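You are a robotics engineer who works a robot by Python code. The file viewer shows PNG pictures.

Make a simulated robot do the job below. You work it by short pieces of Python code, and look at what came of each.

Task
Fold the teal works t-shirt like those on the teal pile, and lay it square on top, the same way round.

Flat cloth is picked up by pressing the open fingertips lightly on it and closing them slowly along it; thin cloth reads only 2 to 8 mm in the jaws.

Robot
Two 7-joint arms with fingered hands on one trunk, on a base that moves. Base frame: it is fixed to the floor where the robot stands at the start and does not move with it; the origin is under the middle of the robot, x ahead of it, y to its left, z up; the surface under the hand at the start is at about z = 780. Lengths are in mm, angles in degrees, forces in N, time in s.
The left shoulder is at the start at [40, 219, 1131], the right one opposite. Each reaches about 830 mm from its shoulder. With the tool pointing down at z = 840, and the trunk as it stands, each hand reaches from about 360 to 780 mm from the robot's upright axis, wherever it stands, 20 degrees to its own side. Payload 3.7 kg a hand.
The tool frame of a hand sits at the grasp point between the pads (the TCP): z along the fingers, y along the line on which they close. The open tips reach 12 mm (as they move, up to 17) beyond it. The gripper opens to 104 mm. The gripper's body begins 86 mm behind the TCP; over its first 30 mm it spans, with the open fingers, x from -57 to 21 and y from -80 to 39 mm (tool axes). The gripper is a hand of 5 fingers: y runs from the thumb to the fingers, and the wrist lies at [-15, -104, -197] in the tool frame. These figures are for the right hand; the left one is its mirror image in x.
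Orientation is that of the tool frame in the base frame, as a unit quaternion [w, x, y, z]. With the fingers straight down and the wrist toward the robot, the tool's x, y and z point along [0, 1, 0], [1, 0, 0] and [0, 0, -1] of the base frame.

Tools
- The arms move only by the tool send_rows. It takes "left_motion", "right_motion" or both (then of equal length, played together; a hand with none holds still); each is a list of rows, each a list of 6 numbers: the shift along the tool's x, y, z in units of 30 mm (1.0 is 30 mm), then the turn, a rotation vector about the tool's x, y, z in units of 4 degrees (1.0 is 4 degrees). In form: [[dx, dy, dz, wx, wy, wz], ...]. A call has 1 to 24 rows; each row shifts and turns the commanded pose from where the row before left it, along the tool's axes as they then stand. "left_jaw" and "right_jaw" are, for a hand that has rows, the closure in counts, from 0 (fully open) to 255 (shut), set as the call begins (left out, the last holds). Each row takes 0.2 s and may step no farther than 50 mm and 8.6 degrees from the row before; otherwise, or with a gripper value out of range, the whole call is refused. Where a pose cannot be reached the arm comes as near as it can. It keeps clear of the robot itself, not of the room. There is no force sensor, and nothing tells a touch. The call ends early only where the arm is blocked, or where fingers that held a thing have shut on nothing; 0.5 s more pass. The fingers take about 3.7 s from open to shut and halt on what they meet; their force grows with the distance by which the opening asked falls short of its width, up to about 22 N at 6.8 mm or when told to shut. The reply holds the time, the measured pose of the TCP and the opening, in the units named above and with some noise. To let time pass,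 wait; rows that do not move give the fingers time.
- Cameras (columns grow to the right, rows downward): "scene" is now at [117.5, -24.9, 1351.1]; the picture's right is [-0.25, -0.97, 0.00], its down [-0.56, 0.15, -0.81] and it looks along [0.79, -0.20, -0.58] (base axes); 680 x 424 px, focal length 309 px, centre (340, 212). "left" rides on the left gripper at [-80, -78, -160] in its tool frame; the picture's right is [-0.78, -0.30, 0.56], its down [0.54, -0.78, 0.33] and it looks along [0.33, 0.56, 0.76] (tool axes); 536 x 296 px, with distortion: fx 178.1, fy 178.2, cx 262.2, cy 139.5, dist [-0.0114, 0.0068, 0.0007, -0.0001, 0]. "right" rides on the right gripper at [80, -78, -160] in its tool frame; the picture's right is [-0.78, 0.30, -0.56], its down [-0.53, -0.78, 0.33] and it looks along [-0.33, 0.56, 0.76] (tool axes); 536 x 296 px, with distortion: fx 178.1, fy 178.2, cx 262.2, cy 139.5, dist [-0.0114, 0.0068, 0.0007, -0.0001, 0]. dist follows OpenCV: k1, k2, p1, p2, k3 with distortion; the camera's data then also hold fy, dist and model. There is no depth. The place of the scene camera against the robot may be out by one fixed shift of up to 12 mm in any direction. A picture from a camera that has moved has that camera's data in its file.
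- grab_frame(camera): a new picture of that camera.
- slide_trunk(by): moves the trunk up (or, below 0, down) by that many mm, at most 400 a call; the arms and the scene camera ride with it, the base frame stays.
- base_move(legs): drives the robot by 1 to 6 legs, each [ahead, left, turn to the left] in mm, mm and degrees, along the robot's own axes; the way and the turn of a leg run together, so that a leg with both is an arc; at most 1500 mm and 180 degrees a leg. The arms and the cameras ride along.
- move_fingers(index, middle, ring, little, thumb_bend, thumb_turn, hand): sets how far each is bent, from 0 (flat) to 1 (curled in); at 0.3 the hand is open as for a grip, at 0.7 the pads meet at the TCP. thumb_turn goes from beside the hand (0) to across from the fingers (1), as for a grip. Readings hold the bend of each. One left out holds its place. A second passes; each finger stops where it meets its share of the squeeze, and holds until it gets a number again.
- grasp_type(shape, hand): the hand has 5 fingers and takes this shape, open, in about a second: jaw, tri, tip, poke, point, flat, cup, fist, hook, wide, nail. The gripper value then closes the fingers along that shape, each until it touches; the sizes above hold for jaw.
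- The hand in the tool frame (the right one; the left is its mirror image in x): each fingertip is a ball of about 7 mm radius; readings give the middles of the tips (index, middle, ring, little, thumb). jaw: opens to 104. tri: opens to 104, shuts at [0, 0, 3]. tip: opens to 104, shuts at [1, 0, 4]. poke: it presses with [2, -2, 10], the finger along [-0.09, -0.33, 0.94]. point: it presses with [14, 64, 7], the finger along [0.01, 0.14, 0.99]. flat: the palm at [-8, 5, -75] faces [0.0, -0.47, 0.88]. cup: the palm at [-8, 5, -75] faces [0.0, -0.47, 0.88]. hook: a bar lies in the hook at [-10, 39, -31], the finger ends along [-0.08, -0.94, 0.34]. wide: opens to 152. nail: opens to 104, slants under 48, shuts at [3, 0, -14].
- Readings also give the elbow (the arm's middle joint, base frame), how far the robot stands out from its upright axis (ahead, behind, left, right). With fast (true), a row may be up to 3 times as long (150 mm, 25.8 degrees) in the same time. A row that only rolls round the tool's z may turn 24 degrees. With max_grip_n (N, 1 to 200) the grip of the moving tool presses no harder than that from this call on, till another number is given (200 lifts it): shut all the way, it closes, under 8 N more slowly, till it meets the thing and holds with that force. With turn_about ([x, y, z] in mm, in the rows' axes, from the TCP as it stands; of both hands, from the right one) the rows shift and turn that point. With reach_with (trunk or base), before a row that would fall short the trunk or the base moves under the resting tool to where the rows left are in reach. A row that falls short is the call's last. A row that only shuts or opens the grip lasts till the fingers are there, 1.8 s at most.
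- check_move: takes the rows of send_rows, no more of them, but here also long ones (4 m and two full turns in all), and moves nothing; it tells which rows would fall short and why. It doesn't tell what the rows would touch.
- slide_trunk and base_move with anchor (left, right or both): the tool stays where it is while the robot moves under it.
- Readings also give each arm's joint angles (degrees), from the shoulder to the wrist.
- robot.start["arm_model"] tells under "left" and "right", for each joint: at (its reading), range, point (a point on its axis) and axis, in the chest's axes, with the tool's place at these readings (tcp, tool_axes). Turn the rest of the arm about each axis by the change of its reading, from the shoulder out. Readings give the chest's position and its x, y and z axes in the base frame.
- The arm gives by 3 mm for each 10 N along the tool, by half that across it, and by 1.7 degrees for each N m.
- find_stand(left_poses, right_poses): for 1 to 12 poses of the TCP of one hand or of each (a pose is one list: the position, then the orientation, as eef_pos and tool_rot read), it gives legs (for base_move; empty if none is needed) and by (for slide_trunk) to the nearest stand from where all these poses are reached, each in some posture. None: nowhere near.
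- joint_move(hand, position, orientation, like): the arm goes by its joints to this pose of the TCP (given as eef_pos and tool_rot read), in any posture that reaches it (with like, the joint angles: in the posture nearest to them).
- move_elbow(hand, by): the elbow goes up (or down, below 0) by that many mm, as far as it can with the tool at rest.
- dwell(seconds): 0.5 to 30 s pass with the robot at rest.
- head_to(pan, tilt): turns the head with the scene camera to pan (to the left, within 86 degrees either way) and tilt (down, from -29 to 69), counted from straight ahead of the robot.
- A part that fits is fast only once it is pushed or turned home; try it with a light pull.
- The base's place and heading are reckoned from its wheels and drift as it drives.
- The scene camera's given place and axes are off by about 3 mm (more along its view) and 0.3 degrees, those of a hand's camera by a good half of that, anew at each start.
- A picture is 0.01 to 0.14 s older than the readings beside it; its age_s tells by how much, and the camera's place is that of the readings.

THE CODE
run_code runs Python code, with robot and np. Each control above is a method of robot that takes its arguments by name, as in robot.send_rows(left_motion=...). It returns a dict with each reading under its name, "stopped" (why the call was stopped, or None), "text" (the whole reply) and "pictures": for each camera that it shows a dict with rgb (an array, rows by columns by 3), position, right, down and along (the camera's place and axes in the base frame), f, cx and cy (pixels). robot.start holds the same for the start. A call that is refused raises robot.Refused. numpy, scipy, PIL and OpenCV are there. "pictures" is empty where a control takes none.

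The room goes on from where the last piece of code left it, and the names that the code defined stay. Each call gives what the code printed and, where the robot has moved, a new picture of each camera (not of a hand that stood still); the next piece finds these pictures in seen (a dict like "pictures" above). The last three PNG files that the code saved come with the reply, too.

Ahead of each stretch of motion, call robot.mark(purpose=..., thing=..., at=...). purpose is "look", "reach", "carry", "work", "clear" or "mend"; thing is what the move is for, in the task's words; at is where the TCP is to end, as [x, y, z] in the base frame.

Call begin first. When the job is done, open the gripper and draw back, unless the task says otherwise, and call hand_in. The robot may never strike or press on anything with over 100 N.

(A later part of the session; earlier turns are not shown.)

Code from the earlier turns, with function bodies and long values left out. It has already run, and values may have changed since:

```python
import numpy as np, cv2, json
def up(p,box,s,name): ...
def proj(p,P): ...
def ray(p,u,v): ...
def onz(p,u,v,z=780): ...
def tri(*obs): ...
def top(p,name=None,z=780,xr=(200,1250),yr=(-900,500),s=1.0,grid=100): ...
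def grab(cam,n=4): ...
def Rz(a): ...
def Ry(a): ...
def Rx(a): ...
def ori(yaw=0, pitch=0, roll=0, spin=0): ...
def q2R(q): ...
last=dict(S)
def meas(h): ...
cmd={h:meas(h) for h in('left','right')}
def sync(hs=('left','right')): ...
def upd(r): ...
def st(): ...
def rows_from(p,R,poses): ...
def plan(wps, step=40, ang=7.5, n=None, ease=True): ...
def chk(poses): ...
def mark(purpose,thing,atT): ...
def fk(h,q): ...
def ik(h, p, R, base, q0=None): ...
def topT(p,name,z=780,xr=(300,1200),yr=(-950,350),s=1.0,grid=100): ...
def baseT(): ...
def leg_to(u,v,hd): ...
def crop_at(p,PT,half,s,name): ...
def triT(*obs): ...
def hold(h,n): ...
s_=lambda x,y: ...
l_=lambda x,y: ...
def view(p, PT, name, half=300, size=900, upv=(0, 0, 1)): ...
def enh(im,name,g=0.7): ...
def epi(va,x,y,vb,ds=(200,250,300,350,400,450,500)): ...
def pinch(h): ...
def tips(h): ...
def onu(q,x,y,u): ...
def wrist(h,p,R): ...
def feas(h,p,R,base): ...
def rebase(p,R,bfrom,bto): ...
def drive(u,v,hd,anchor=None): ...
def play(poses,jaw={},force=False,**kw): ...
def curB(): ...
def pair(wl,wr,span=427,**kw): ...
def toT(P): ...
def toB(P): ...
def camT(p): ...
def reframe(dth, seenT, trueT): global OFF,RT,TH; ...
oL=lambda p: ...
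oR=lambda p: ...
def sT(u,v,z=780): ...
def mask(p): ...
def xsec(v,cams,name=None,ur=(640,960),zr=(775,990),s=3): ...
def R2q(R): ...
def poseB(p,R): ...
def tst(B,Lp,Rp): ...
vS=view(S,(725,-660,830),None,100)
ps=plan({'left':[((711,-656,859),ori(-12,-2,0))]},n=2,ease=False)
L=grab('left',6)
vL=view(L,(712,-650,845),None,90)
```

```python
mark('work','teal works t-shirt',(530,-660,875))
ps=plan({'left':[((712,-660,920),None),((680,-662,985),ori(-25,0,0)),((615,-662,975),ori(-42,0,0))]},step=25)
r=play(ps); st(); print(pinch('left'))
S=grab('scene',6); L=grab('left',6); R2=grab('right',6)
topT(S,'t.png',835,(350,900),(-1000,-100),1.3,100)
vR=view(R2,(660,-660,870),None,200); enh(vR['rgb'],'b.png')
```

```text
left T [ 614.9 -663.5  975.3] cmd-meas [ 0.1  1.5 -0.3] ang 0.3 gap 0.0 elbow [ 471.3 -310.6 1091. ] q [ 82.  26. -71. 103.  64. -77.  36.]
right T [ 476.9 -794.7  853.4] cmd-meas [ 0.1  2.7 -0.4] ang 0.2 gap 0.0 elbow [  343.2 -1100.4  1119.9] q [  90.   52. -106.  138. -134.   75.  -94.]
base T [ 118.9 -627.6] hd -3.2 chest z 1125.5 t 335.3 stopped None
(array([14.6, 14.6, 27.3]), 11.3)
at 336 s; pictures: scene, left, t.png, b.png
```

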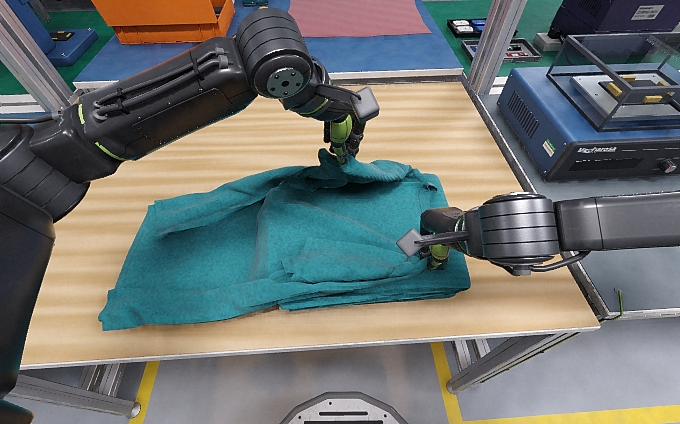

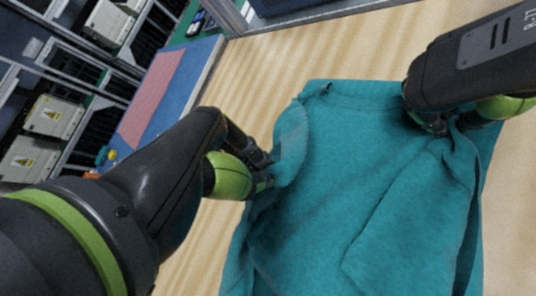

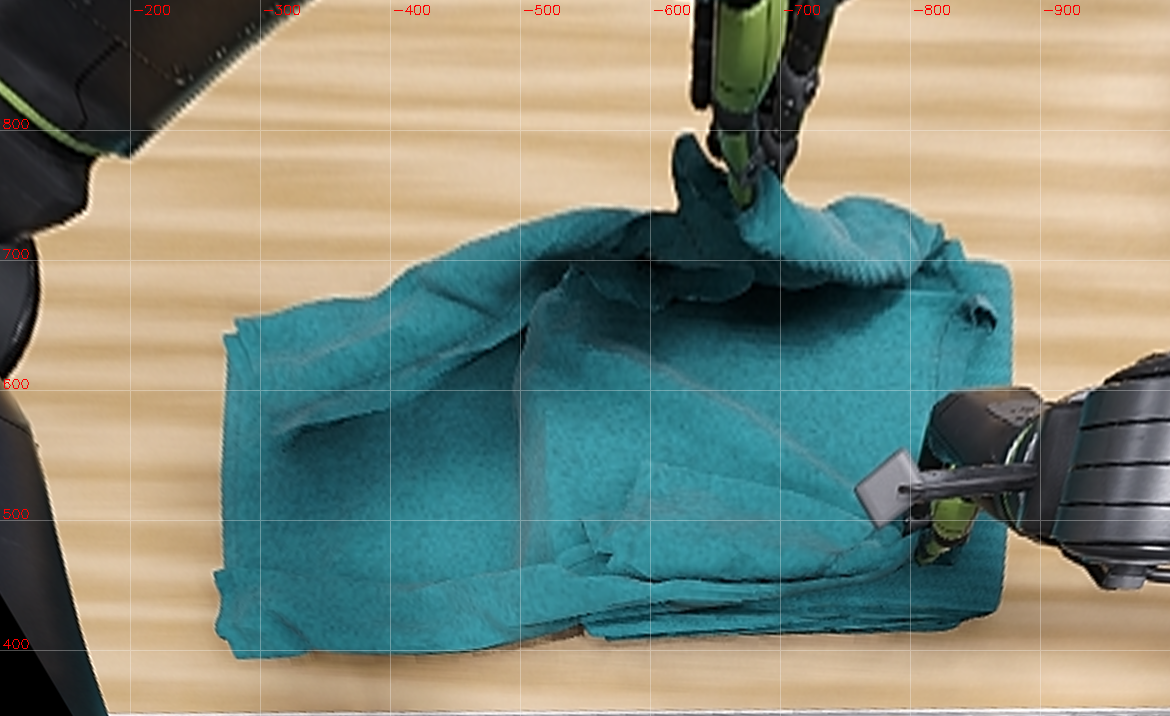

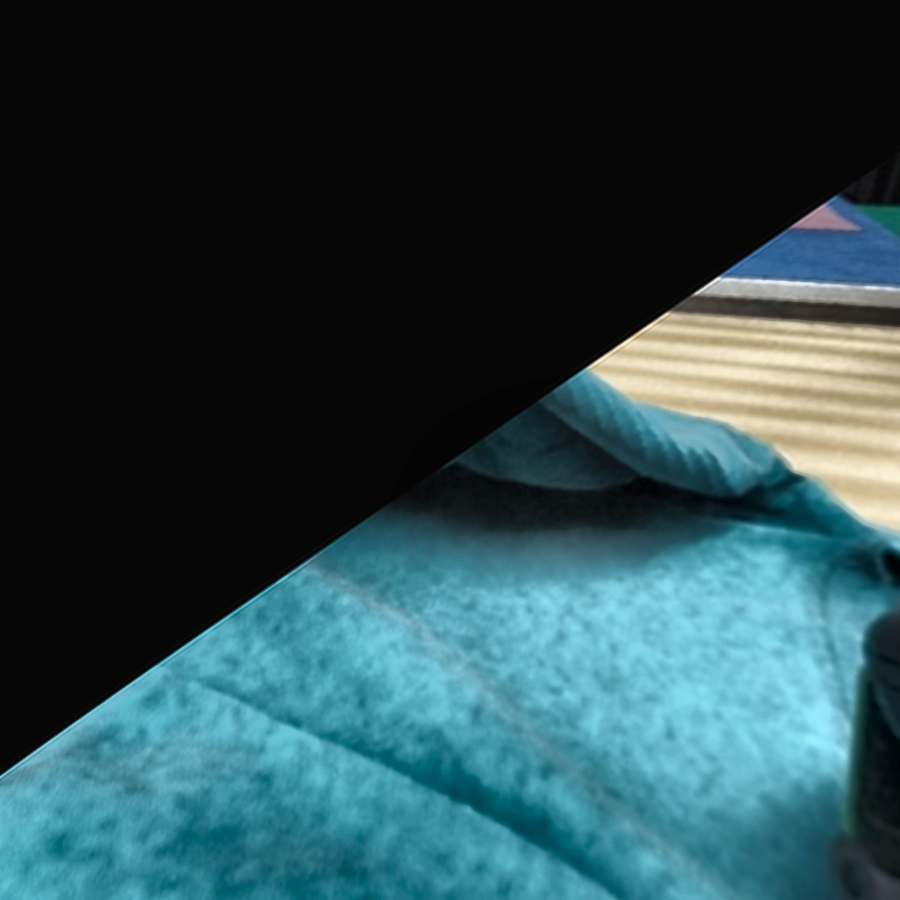

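```python
ps=plan({'left':[((560,-658,935),ori(-50,0,0)),((522,-655,880),ori(-55,0,0))]},step=22)
r=play(ps); st(); print(pinch('left'))
S=grab('scene',6); L=grab('left',6); R2=grab('right',6)
topT(S,'t.png',838,(350,900),(-1000,-100),1.3,100)
vL=view(L,(620,-720,850),None,200); enh(vL['rgb'],'b.png')
```

```text
left T [ 521.7 -656.   880.5] cmd-meas [ 0.3  1.  -0.5] ang 0.3 gap 0.0 elbow [ 443.2 -272.8 1035. ] q [ 70.  33. -77. 120.  56. -69.  35.]
right T [ 476.9 -794.7  853.4] cmd-meas [ 0.1  2.7 -0.4] ang 0.2 gap 0.0 elbow [  343.2 -1100.4  1119.9] q [  90.   52. -106.  138. -134.   75.  -94.]
base T [ 118.8 -627.6] hd -3.2 chest z 1125.2 t 337.8 stopped None
(array([14.6, 14.2, 27.3]), 11.1)
at 338 s; pictures: scene, left, t.png, b.png
```

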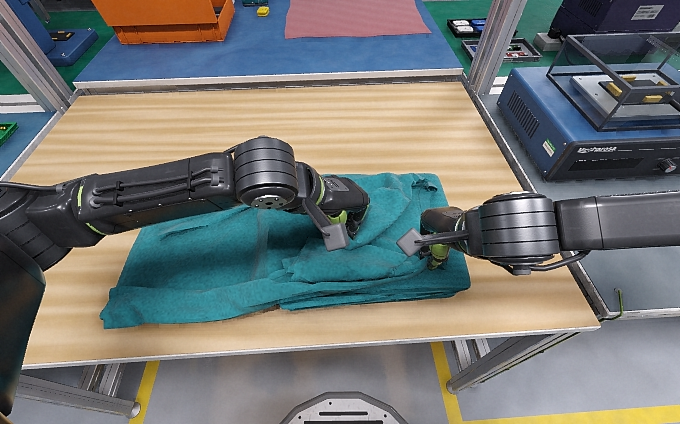

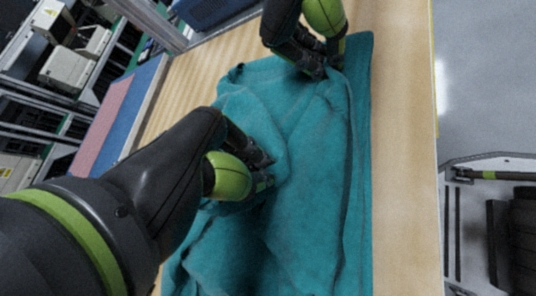

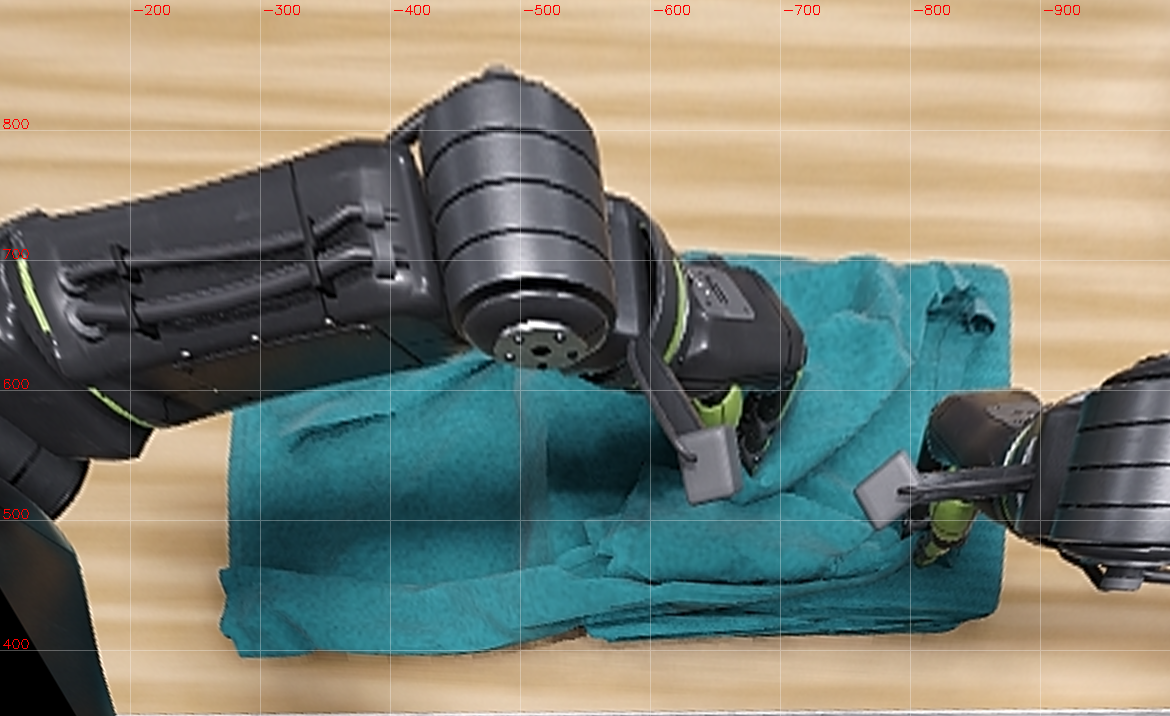

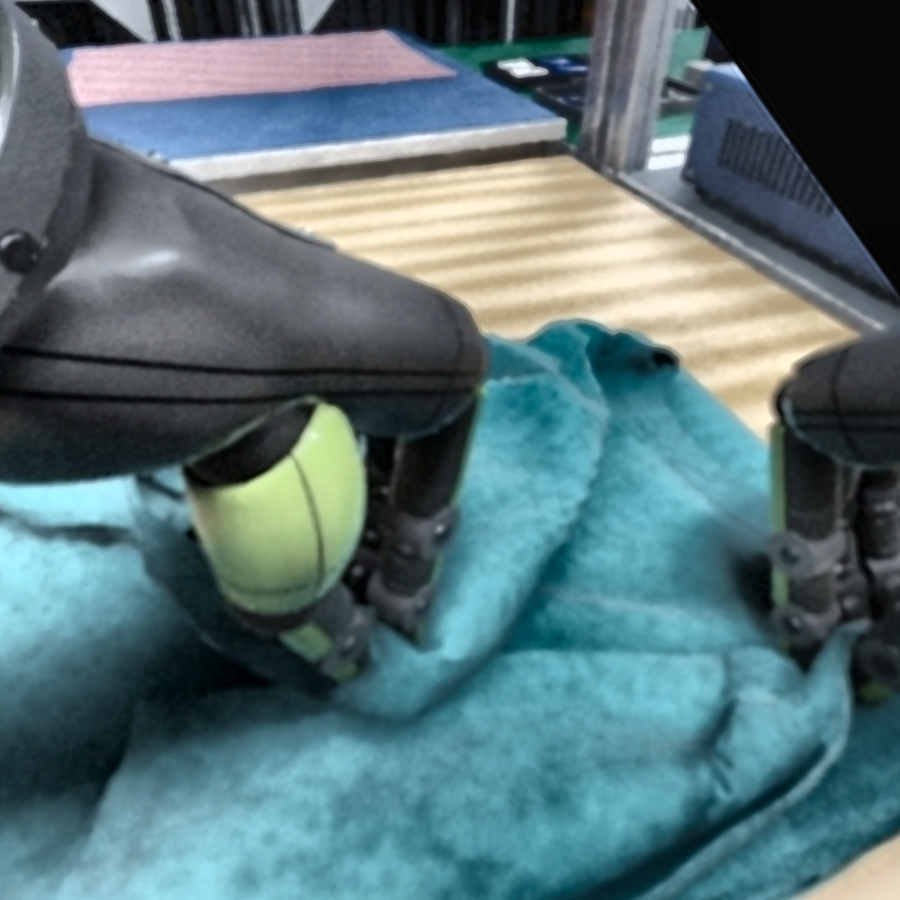

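```python
mark('clear','teal works t-shirt',(560,-480,985))
ps=plan({'left':[((520,-655,868),None)]},n=2,ease=False); r=play(ps)
r=play({'left':hold('left',5)},jaw={'left':160}); print(pinch('left'))
ps=plan({'left':[((522,-650,915),None),((570,-450,1010),ori(-35,10,0))]},step=38)
r=play(ps); st()
S=grab('scene',8); L=grab('left',8)
topT(S,'t.png',838,(350,800),(-950,-200),1.6,50)
topT(L,'b.png',838,(350,800),(-950,-200),1.6,50)
vS=view(S,(560,-620,840),None,220); enh(vS['rgb'],'c.png')
```

```text
(array([56.2, 55.7, 62. ]), 55.2)
left T [ 569.5 -452.  1010.9] cmd-meas [ 0.5  2.  -0.9] ang 0.2 gap 39.2 elbow [ 310.2 -127.7 1101. ] q [ 74.  70. -58. 128.  76. -64.  27.]
right T [ 477.2 -794.1  853.6] cmd-meas [-0.2  2.1 -0.6] ang 0.1 gap 0.0 elbow [  343.2 -1100.4  1119.9] q [  90.   52. -106.  138. -134.   75.  -94.]
base T [ 118.8 -627.6] hd -3.2 chest z 1124.8 t 343.4 stopped None
at 343 s; pictures: scene, left, t.png, b.png, c.png
```

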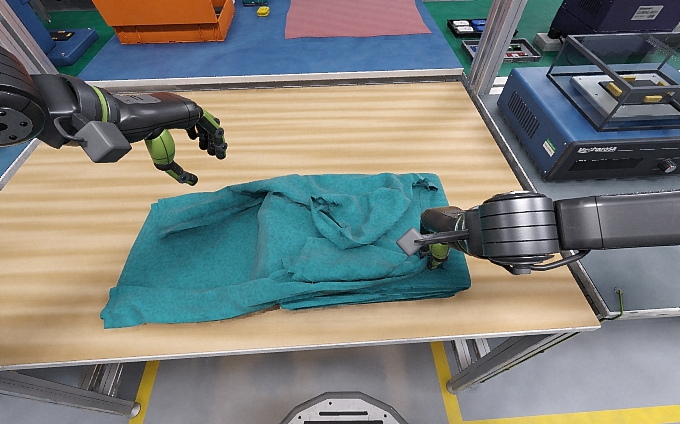

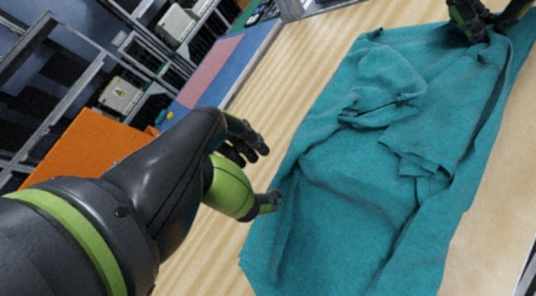

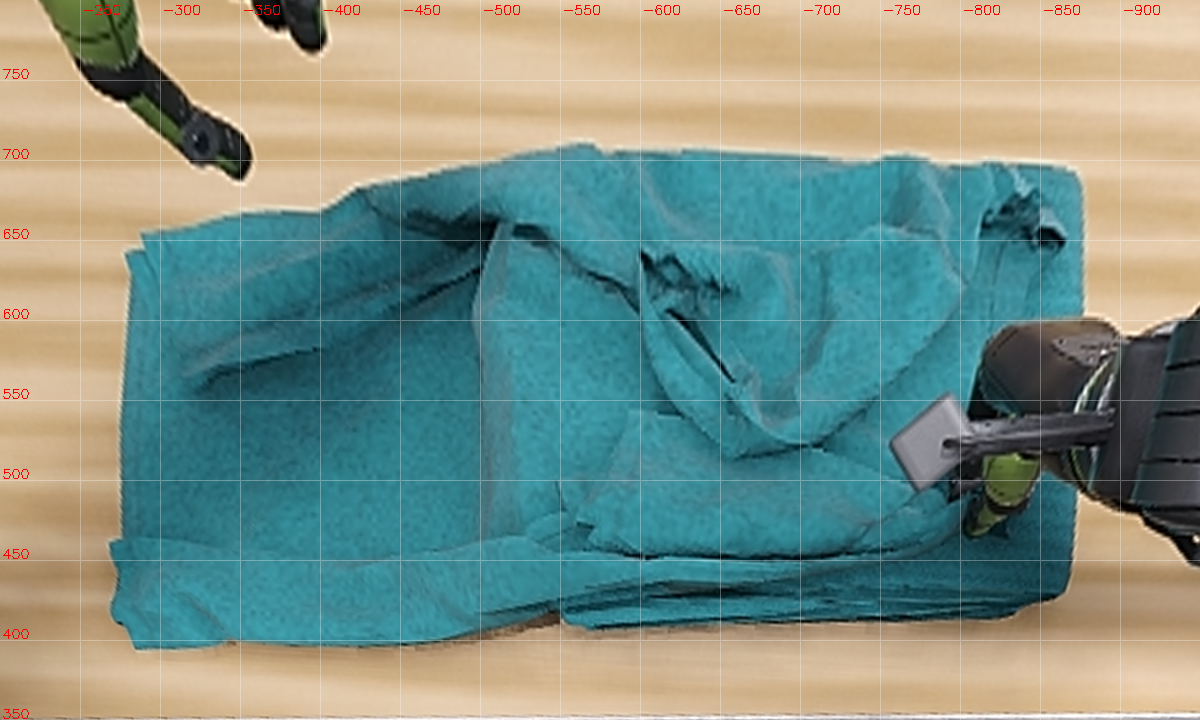

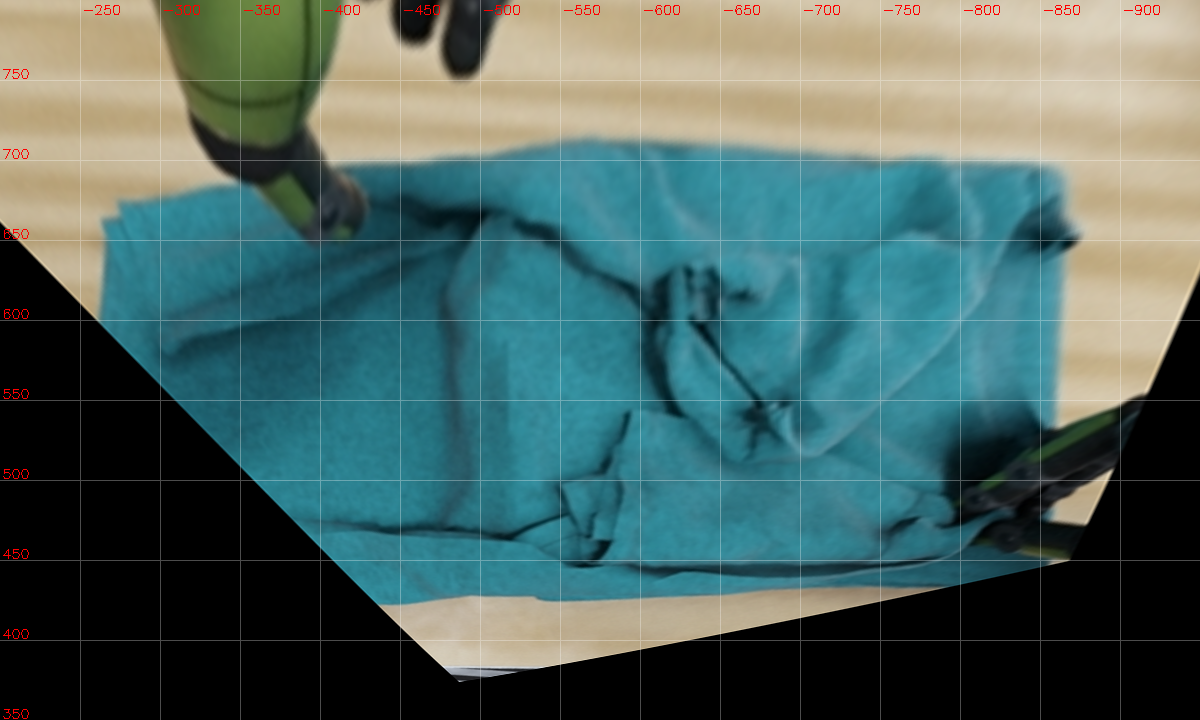

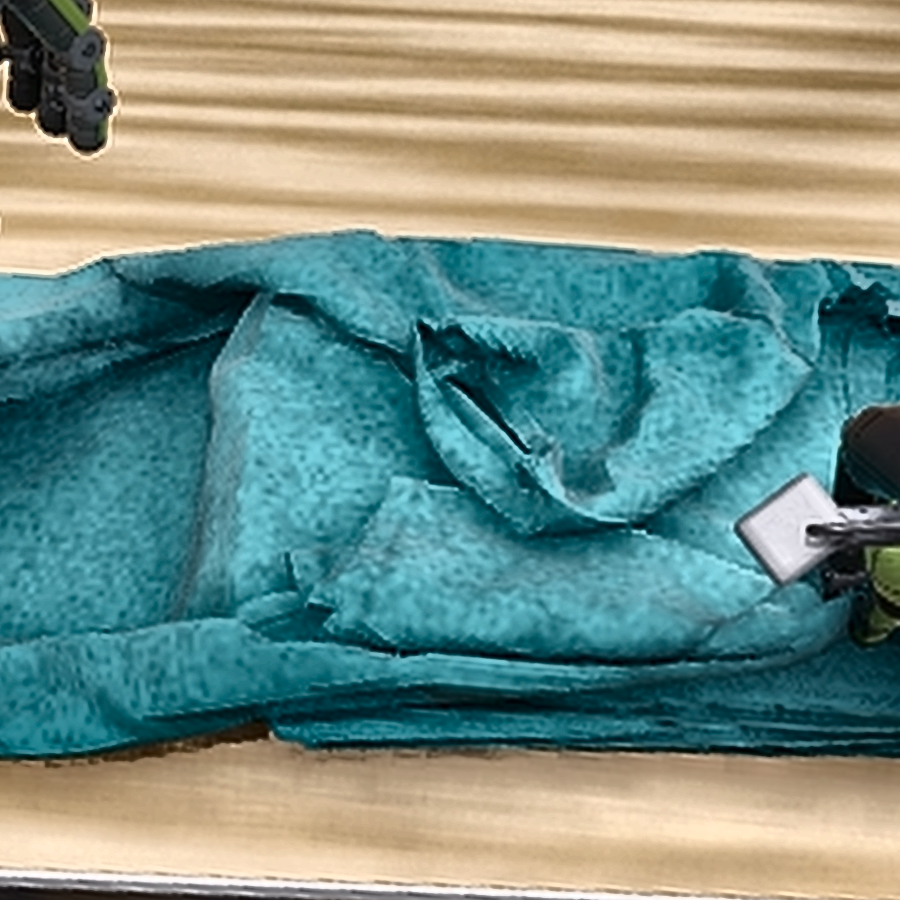

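```python
mark('reach','teal works t-shirt',(684,-797,856))
ps=plan({'left':[((670,-720,960),None),((684,-797,900),ori(-22,-5,0))]},step=42)
r=play(ps,jaw={'left':145}); st()
L=grab('left',8); S=grab('scene',6)
vL=view(L,(675,-805,850),None,90); im=vL['rgb'].copy()
for t in tips('left'):
    u=proj(vL,t-[0,0,44]); cv2.circle(im,(int(u[0]),int(u[1])),10,(255,0,0),2)
enh(im,'a.png'); topT(L,'b.png',845,(560,760),(-920,-700),4,20)
```

```text
left T [ 684.  -798.8  899.6] cmd-meas [-0.   1.8  0.4] ang 0.2 gap 44.0 elbow [ 480.6 -486.2 1091.1] q [ 83.  -6. -82.  59.  56. -72.  49.]
right T [ 477.2 -794.9  853.4] cmd-meas [-0.2  2.9 -0.4] ang 0.2 gap 0.0 elbow [  344.7 -1099.7  1120.2] q [  90.   52. -106.  138. -134.   75.  -94.]
base T [ 118.8 -627.6] hd -3.2 chest z 1125.0 t 346.7 stopped None
at 347 s; pictures: scene, left, a.png, b.png
```

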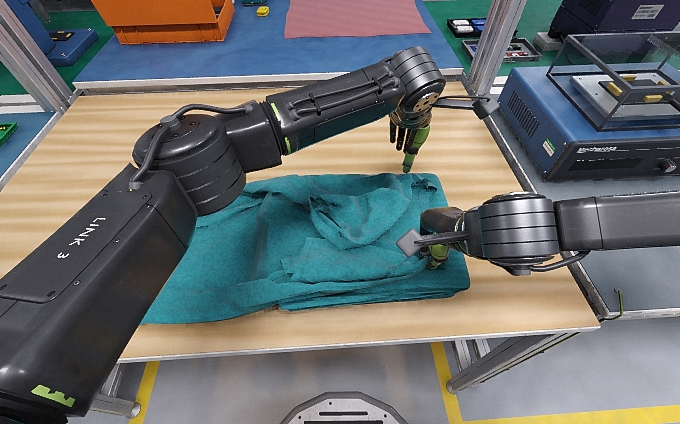

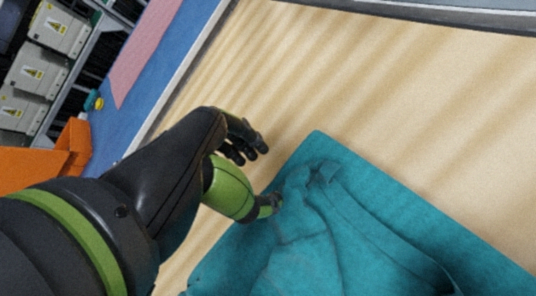

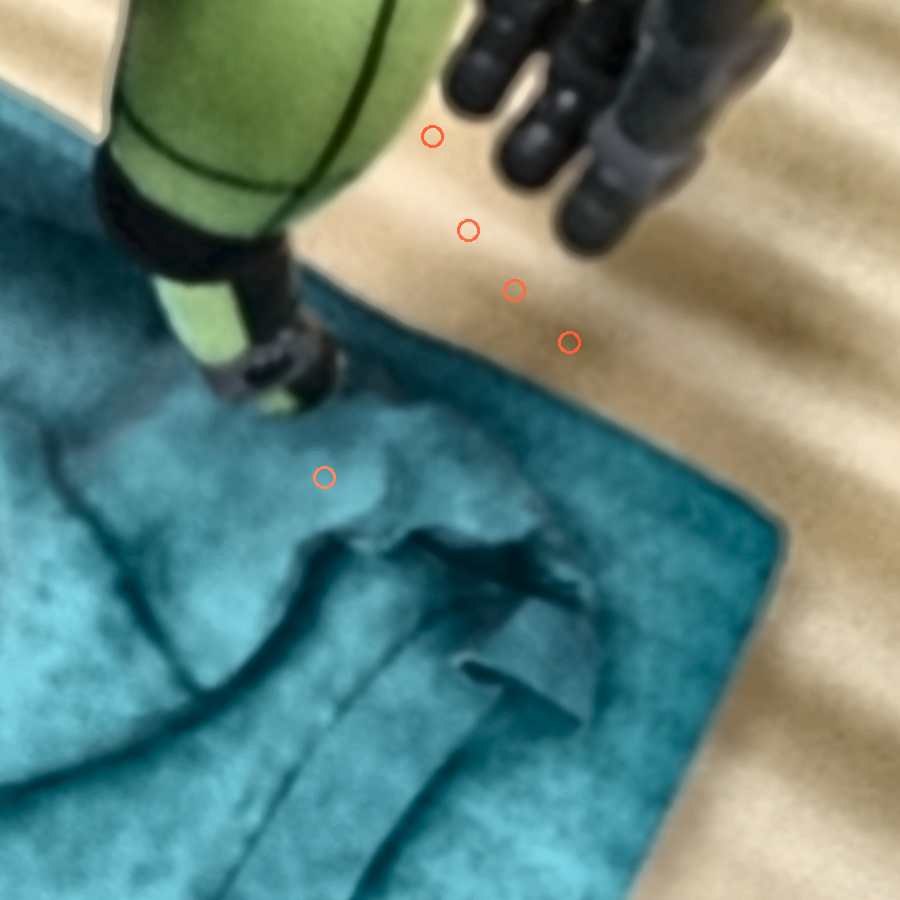

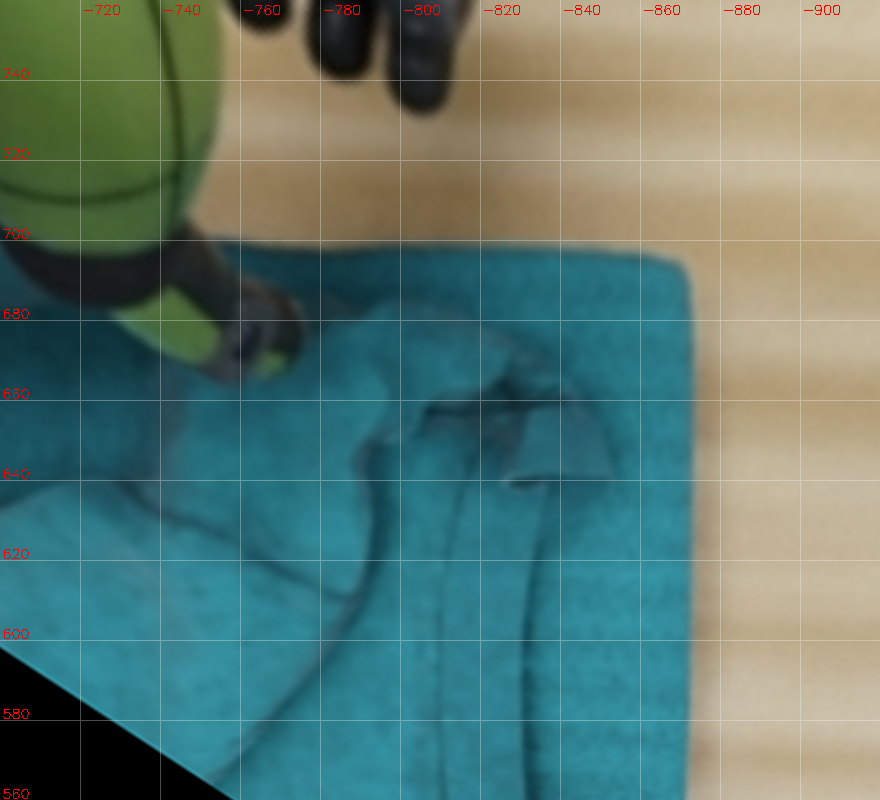

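```python
ps=plan({'left':[((676,-788,858),ori(-20,-6,0))]},step=20)
r=play(ps); st(); print(tips('left'))
e=meas('left')[0][2]-cmd['left'][0][2]
zt=856 if e<1.5 else 858+e-2.5
ps=plan({'left':[((671,-786,zt),None)]},n=8,ease=False); ps['left']+=[ps['left'][-1]]*3
r=play(ps,jaw={'left':255}); st(); print(pinch('left'))
L=grab('left',6); vL=view(L,(675,-795,850),None,90); enh(vL['rgb'],'a.png')
```

```text
left T [ 676.5 -789.   857.3] cmd-meas [-0.5  1.   0.7] ang 0.4 gap 44.0 elbow [ 479.6 -479.  1078.2] q [ 81.  -5. -88.  61.  55. -69.  54.]
right T [ 477.1 -795.   853.4] cmd-meas [-0.1  3.  -0.4] ang 0.2 gap 0.0 elbow [  344.7 -1099.7  1120.2] q [  90.   52. -106.  138. -134.   75.  -94.]
base T [ 118.9 -627.6] hd -3.2 chest z 1125.5 t 348.0 stopped None
[[ 701.6 -804.3  850.5]
 [ 706.7 -788.   850.3]
 [ 712.7 -773.3  853.9]
 [ 721.6 -759.2  866.5]
 [ 648.3 -778.8  857.4]]
left T [ 671.2 -787.8  856.6] cmd-meas [-0.2  1.8 -0.6] ang 0.5 gap 0.0 elbow [ 480.8 -475.  1076.1] q [ 81.  -4. -88.  63.  55. -70.  56.]
right T [ 477.1 -795.   853.4] cmd-meas [-0.1  3.  -0.4] ang 0.2 gap 0.0 elbow [  344.7 -1099.7  1120.2] q [  90.   52. -106.  138. -134.   75.  -94.]
base T [ 118.9 -627.6] hd -3.2 chest z 1125.5 t 352.6 stopped None
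(array([15.7, 19.1, 28.7]), 15.1)
at 353 s; pictures: scene, left, a.png
```

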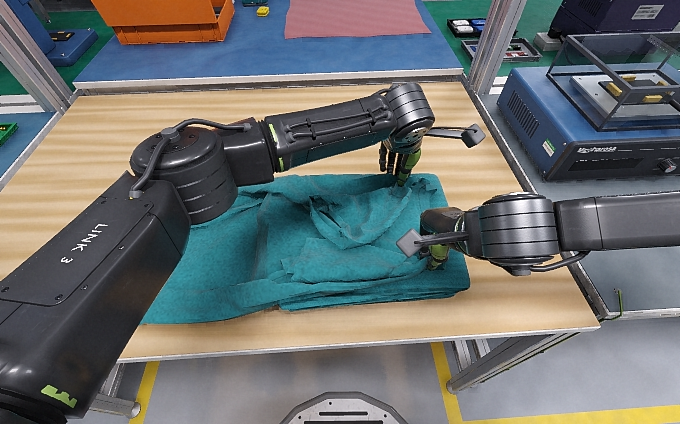

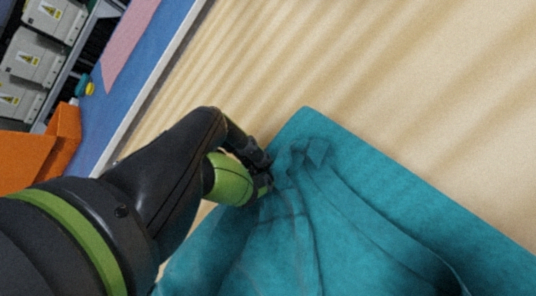

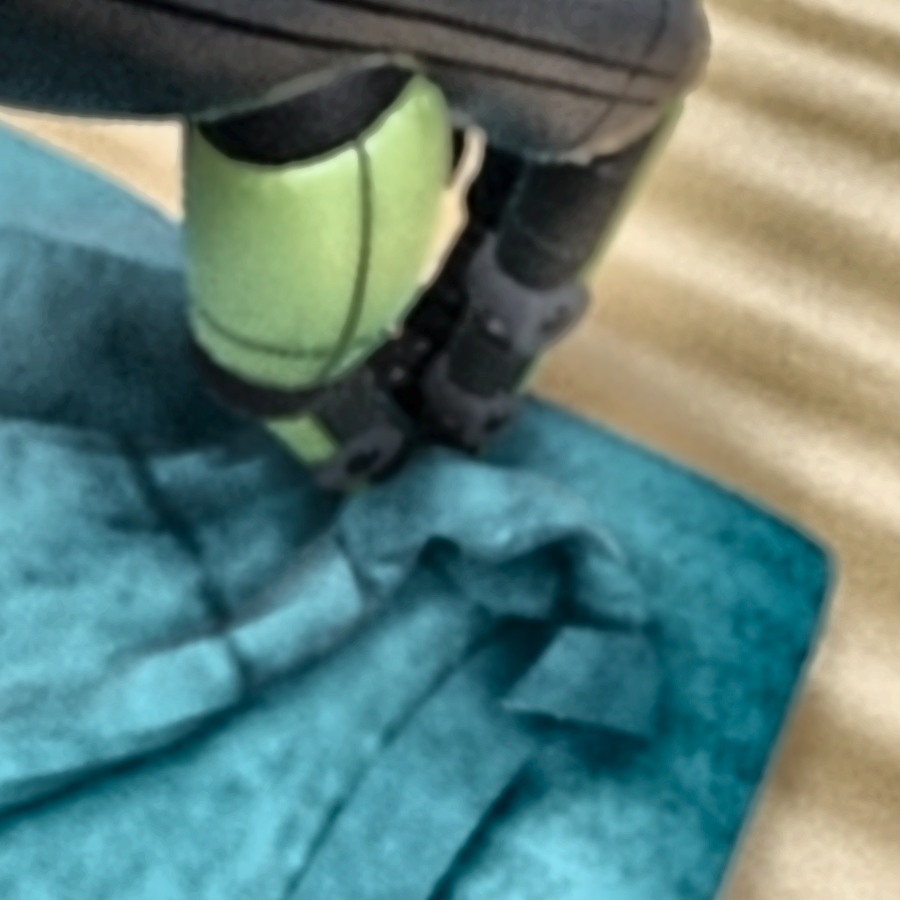

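```python
qL=np.array(last['left_joint angles']); qR=np.array(last['right_joint angles'])
tst((119,-770,-3.2,1124),[((690,-1020,1090),ori(-30,15,0)),((680,-600,885),ori(-15,0,-40))],[((490,-1020,1090),ori(0,-5,0)),((480,-600,880),ori(25,0,-15))])
tst((119,-520,-3.2,1124),[((680,-600,885),ori(-15,0,-55))],[((480,-600,880),ori(10,0,-50)),((480,-600,880),ori(20,0,-40))])
mark('carry','teal works t-shirt',(492,-950,1085))
ps=plan({'left':[((676,-788,900),None),((686,-795,1000),ori(-22,4,0)),((690,-808,1088),ori(-24,12,0))],'right':[((480,-793,897),None),((488,-798,998),ori(3,-8,0)),((492,-810,1085),ori(0,-8,0))]},step=28)
print(chk(ps)[:200])
r=play(ps); st(); print(pinch('left'),pinch('right'))
S=grab('scene',6); R2=grab('right',6)
topT(S,'t.png',810,(300,900),(-1100,-150),1.2,100)
vR=view(R2,(580,-680,900),None,240); enh(vR['rgb'],'b.png')
```

```text
(119, -770, -3.2, 1124)
   left (690, -1020, 1090) [100. -14. -78.  55.  56. -66.  47.] 0.0 [ 460. -665. 1183.]
   left (680, -600, 885) [ 53.  55. -54.  88.  98. -48.  18.] 0.0 [ 346. -313. 1016.]
   right (490, -1020, 1090) [ 116.   65.  -82.  127.  -89.   92. -121.] 0.0 [  265. -1276.  1196.]
   right (480, -600, 880) [  91.  -18. -100.   95. -128.   91.  -97.] 0.0 [ 445. -888. 1128.]
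(119, -520, -3.2, 1124)
   left (680, -600, 885) [ 56.  27. -63.  83.  77. -34.  47.] 0.0 [ 423. -191.  970.]
   right (480, -600, 880) [ 102.   -7. -120.  118. -116.  112.  -85.] 0.0 [ 455. -700. 1179.]
   right (480, -600, 880) [  95.    6. -113.  129. -132.  111.  -94.] 0.0 [ 460. -772. 1147.]
every row is in reach
left fingertips at the last pose, as now bent (base frame): [[905.0, -581.0, 1085.0], [909.0, -564.0, 1085.0], [905.0, -547.0, 1088.0], [906.0, -531.0, 1101.0], [893.0, -573.0, 1
left T [ 690.  -810.  1087.5] cmd-meas [0.  2.  0.5] ang 0.5 gap 0.0 elbow [ 475.8 -461.9 1209. ] q [105.  -2. -85.  69.  63. -70.  56.]
right T [ 492.7 -812.2 1084.5] cmd-meas [-0.7  2.2  0.5] ang 0.2 gap 0.0 elbow [  321.7 -1095.6  1228.1] q [ 118.   51.  -84.  125.  -87.   92. -109.]
base T [ 118.8 -627.6] hd -3.2 chest z 1125.4 t 355.8 stopped None
(array([16.4, 19.1, 28.7]), 15.3) (array([16.4, 16.6, 29.4]), 13.6)
at 356 s; pictures: scene, right, left, t.png, b.png
```

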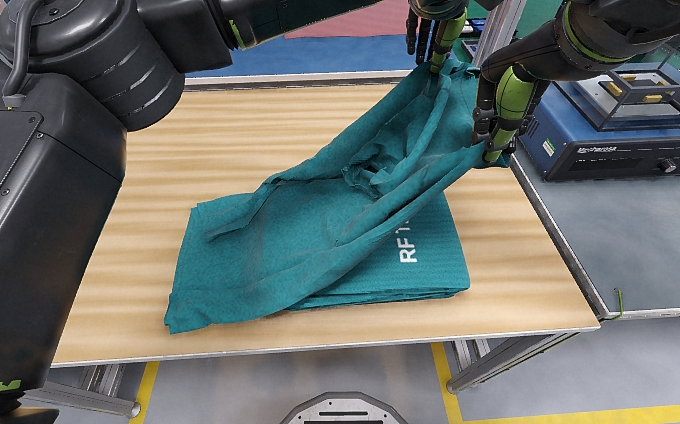

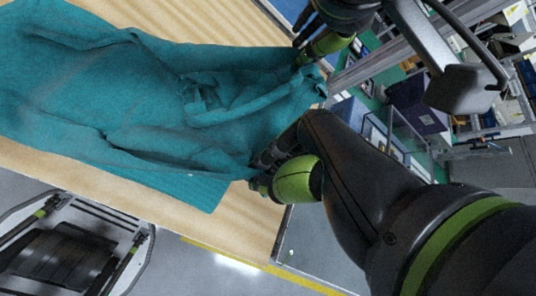

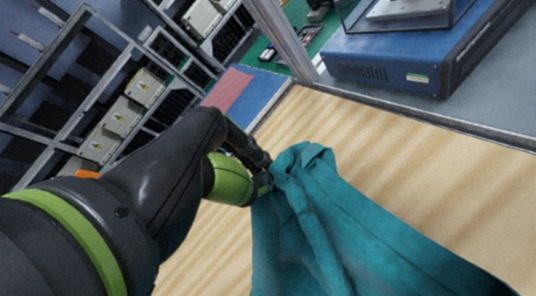

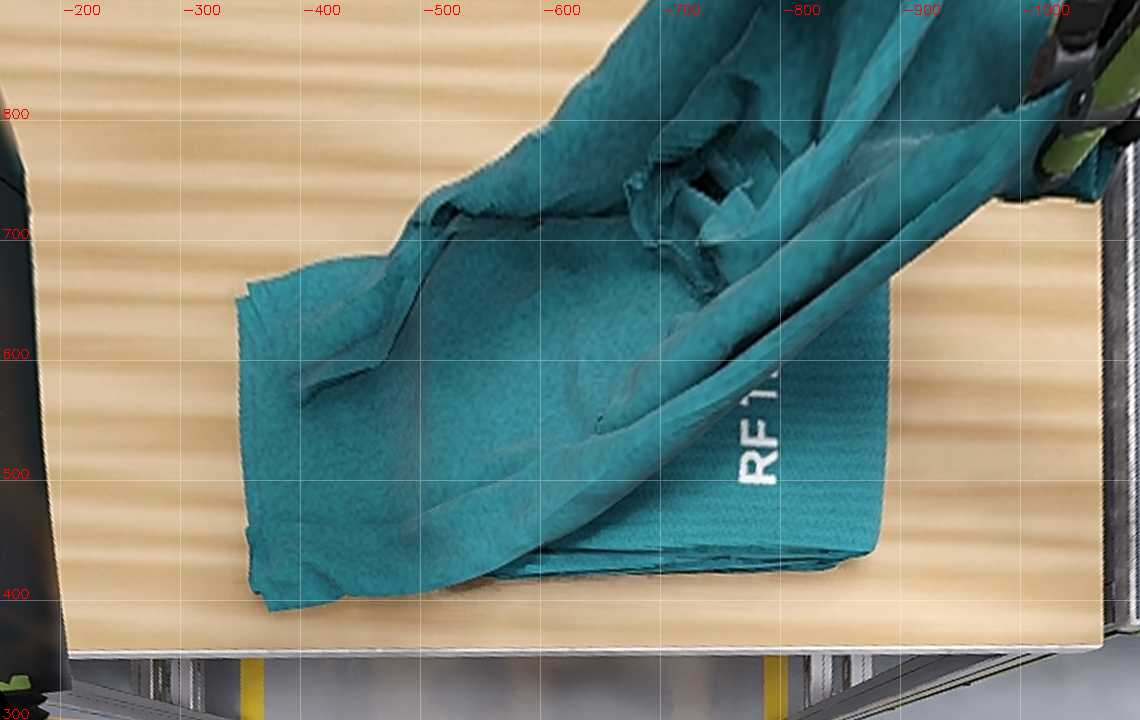

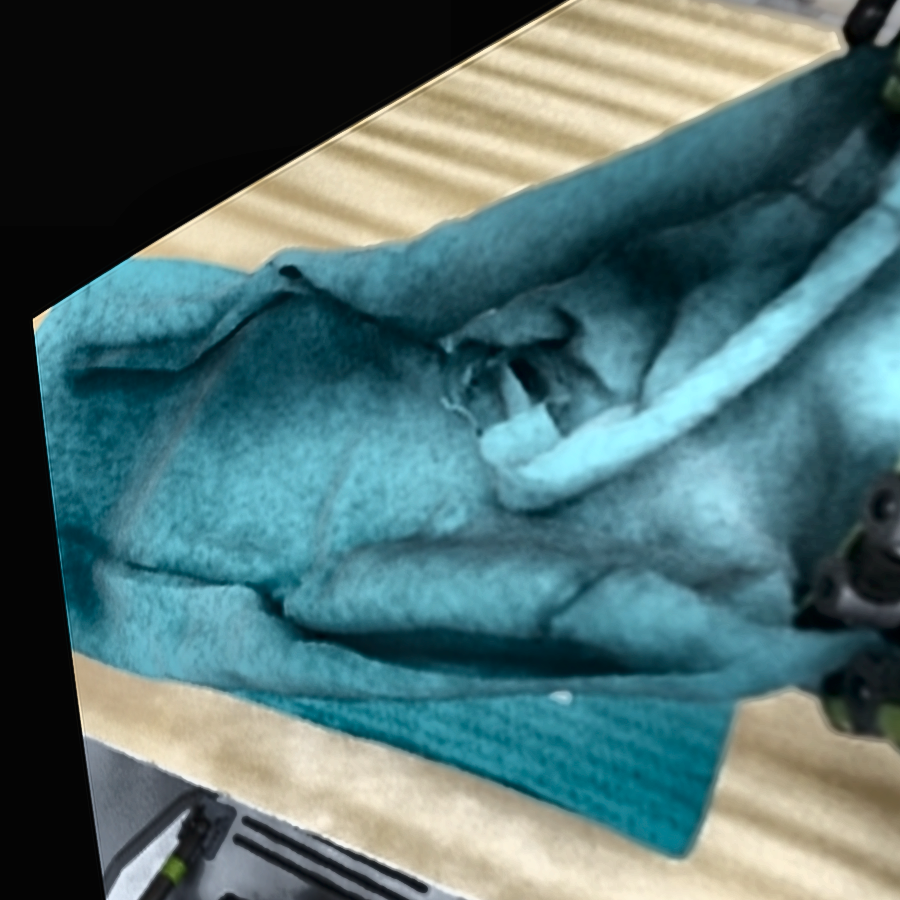

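```python
r=drive(146,-778,-3.2); st(); print(pinch('left'),pinch('right'))
S=grab('scene',8); R2=grab('right',6)
topT(S,'t.png',838,(300,900),(-1100,-250),1.4,50)
vR=view(R2,(580,-720,860),None,260); enh(vR['rgb'],'b.png')
```

```text
left T [ 717.3 -958.2 1087.3] cmd-meas [0. 0. 0.] ang 0.0 gap 0.0 elbow [ 504.3 -608.8 1208.9] q [105.  -2. -85.  69.  63. -70.  56.]
right T [ 519.8 -960.  1084.3] cmd-meas [0. 0. 0.] ang 0.0 gap 0.0 elbow [  348.3 -1243.3  1228.1] q [ 118.   51.  -84.  125.  -87.   92. -109.]
base T [ 149.5 -777.3] hd -3.7 chest z 1125.8 t 358.1 stopped None
(array([16.4, 19.1, 28.7]), 15.3) (array([16.4, 16.6, 29.4]), 13.6)
at 359 s; pictures: scene, right, left, t.png, b.png
```

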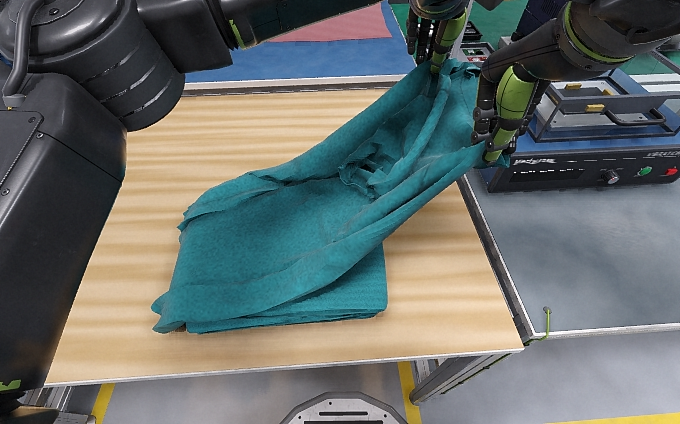

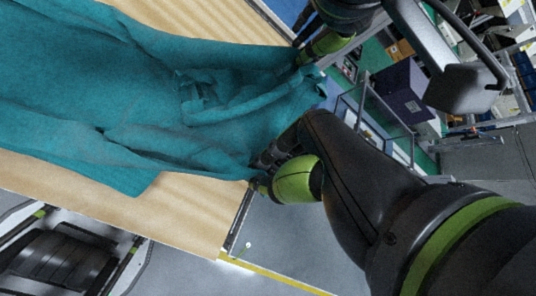

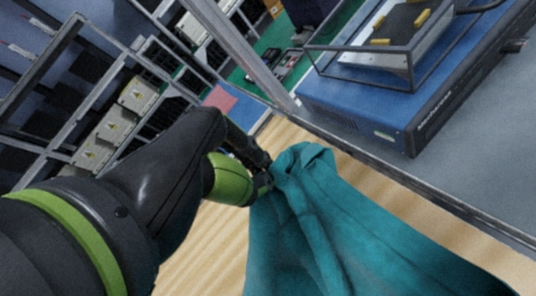

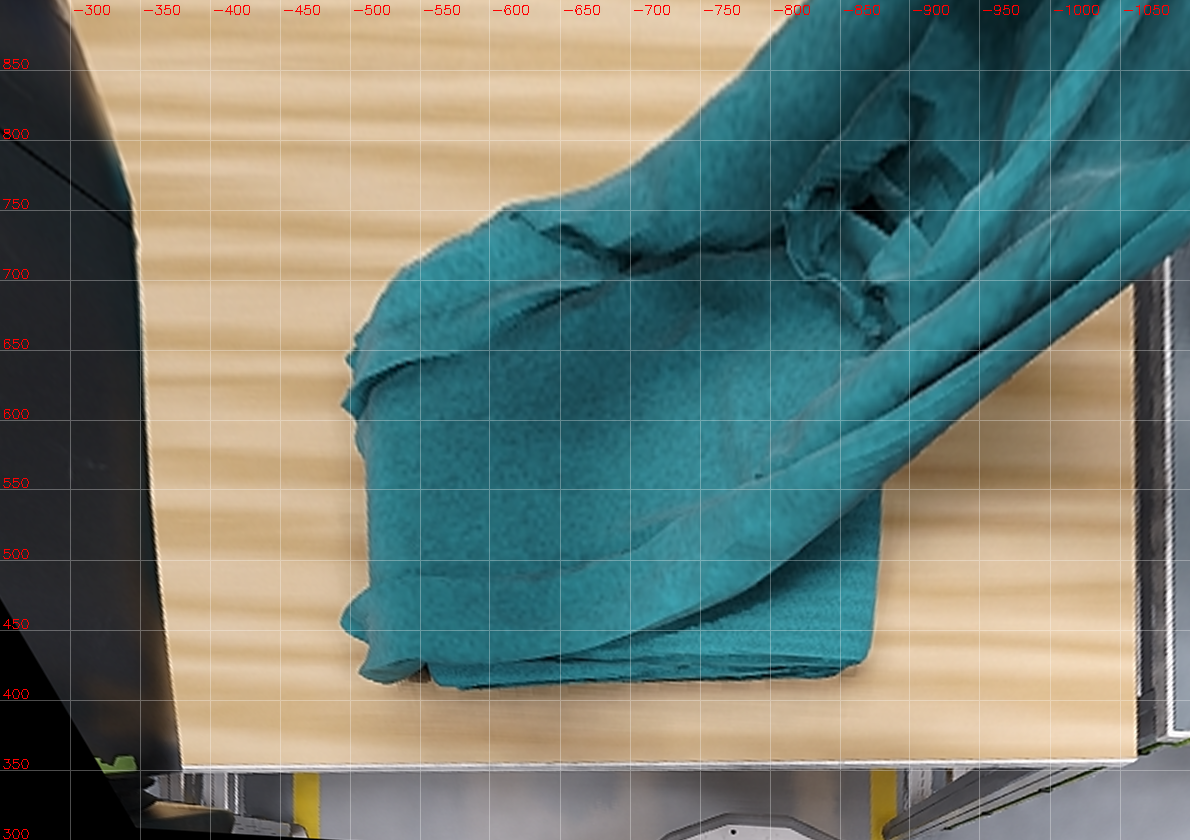

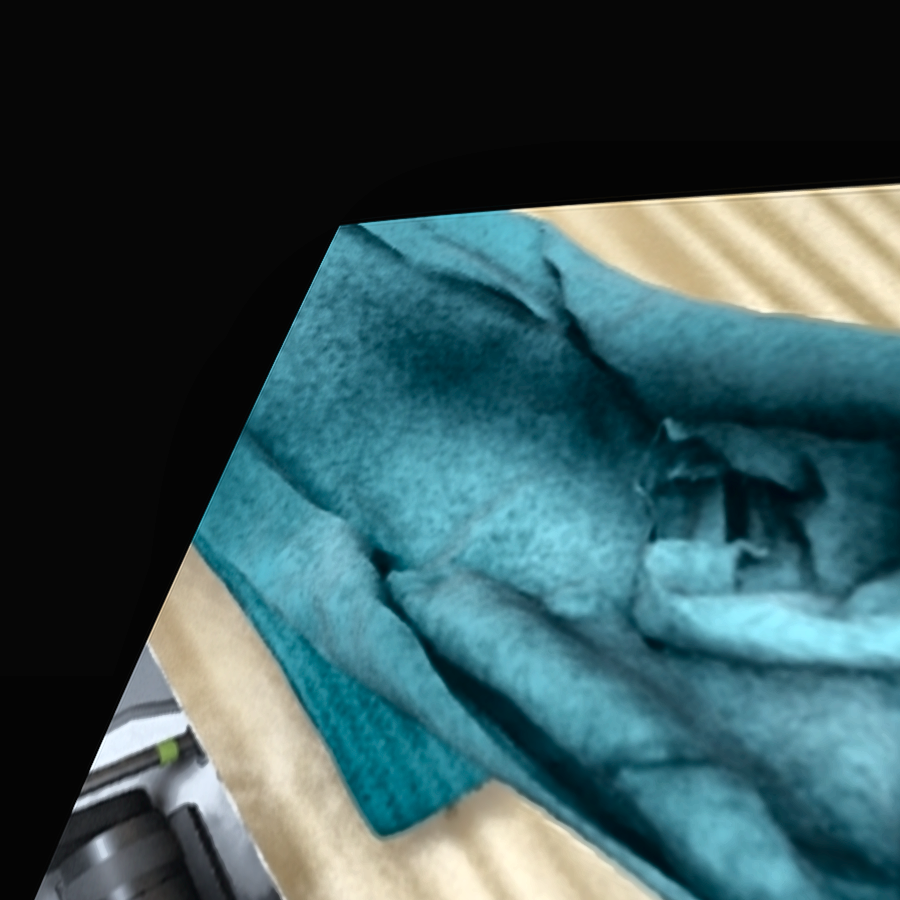

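```python
mark('carry','teal works t-shirt',(492,-1030,1082))
ps=plan({'left':[((692,-1030,1086),ori(-30,15,0))],'right':[((492,-1030,1082),ori(0,-8,0))]},step=18)
r=play(ps); st(); print(pinch('left'),pinch('right'))
S=grab('scene',8); R2=grab('right',6)
topT(S,'t.png',842,(300,900),(-1100,-250),1.4,50)
vS=view(S,(570,-600,840),None,180); enh(vS['rgb'],'b.png')
```

```text
left T [  691.8 -1030.3  1086.3] cmd-meas [ 0.2  0.3 -0.3] ang 0.3 gap 0.0 elbow [ 493.6 -656.8 1201. ] q [104. -11. -84.  64.  59. -66.  56.]
right T [  492.  -1030.1  1082.3] cmd-meas [ 0.   0.1 -0.3] ang 0.2 gap 0.0 elbow [  284.6 -1286.4  1196.2] q [ 118.   66.  -82.  130.  -85.   94. -119.]
base T [ 149.4 -777.3] hd -3.7 chest z 1125.6 t 360.8 stopped None
(array([16.4, 19.1, 28.7]), 15.3) (array([16.4, 16.6, 29.4]), 13.6)
at 361 s; pictures: scene, right, left, t.png, b.png
```

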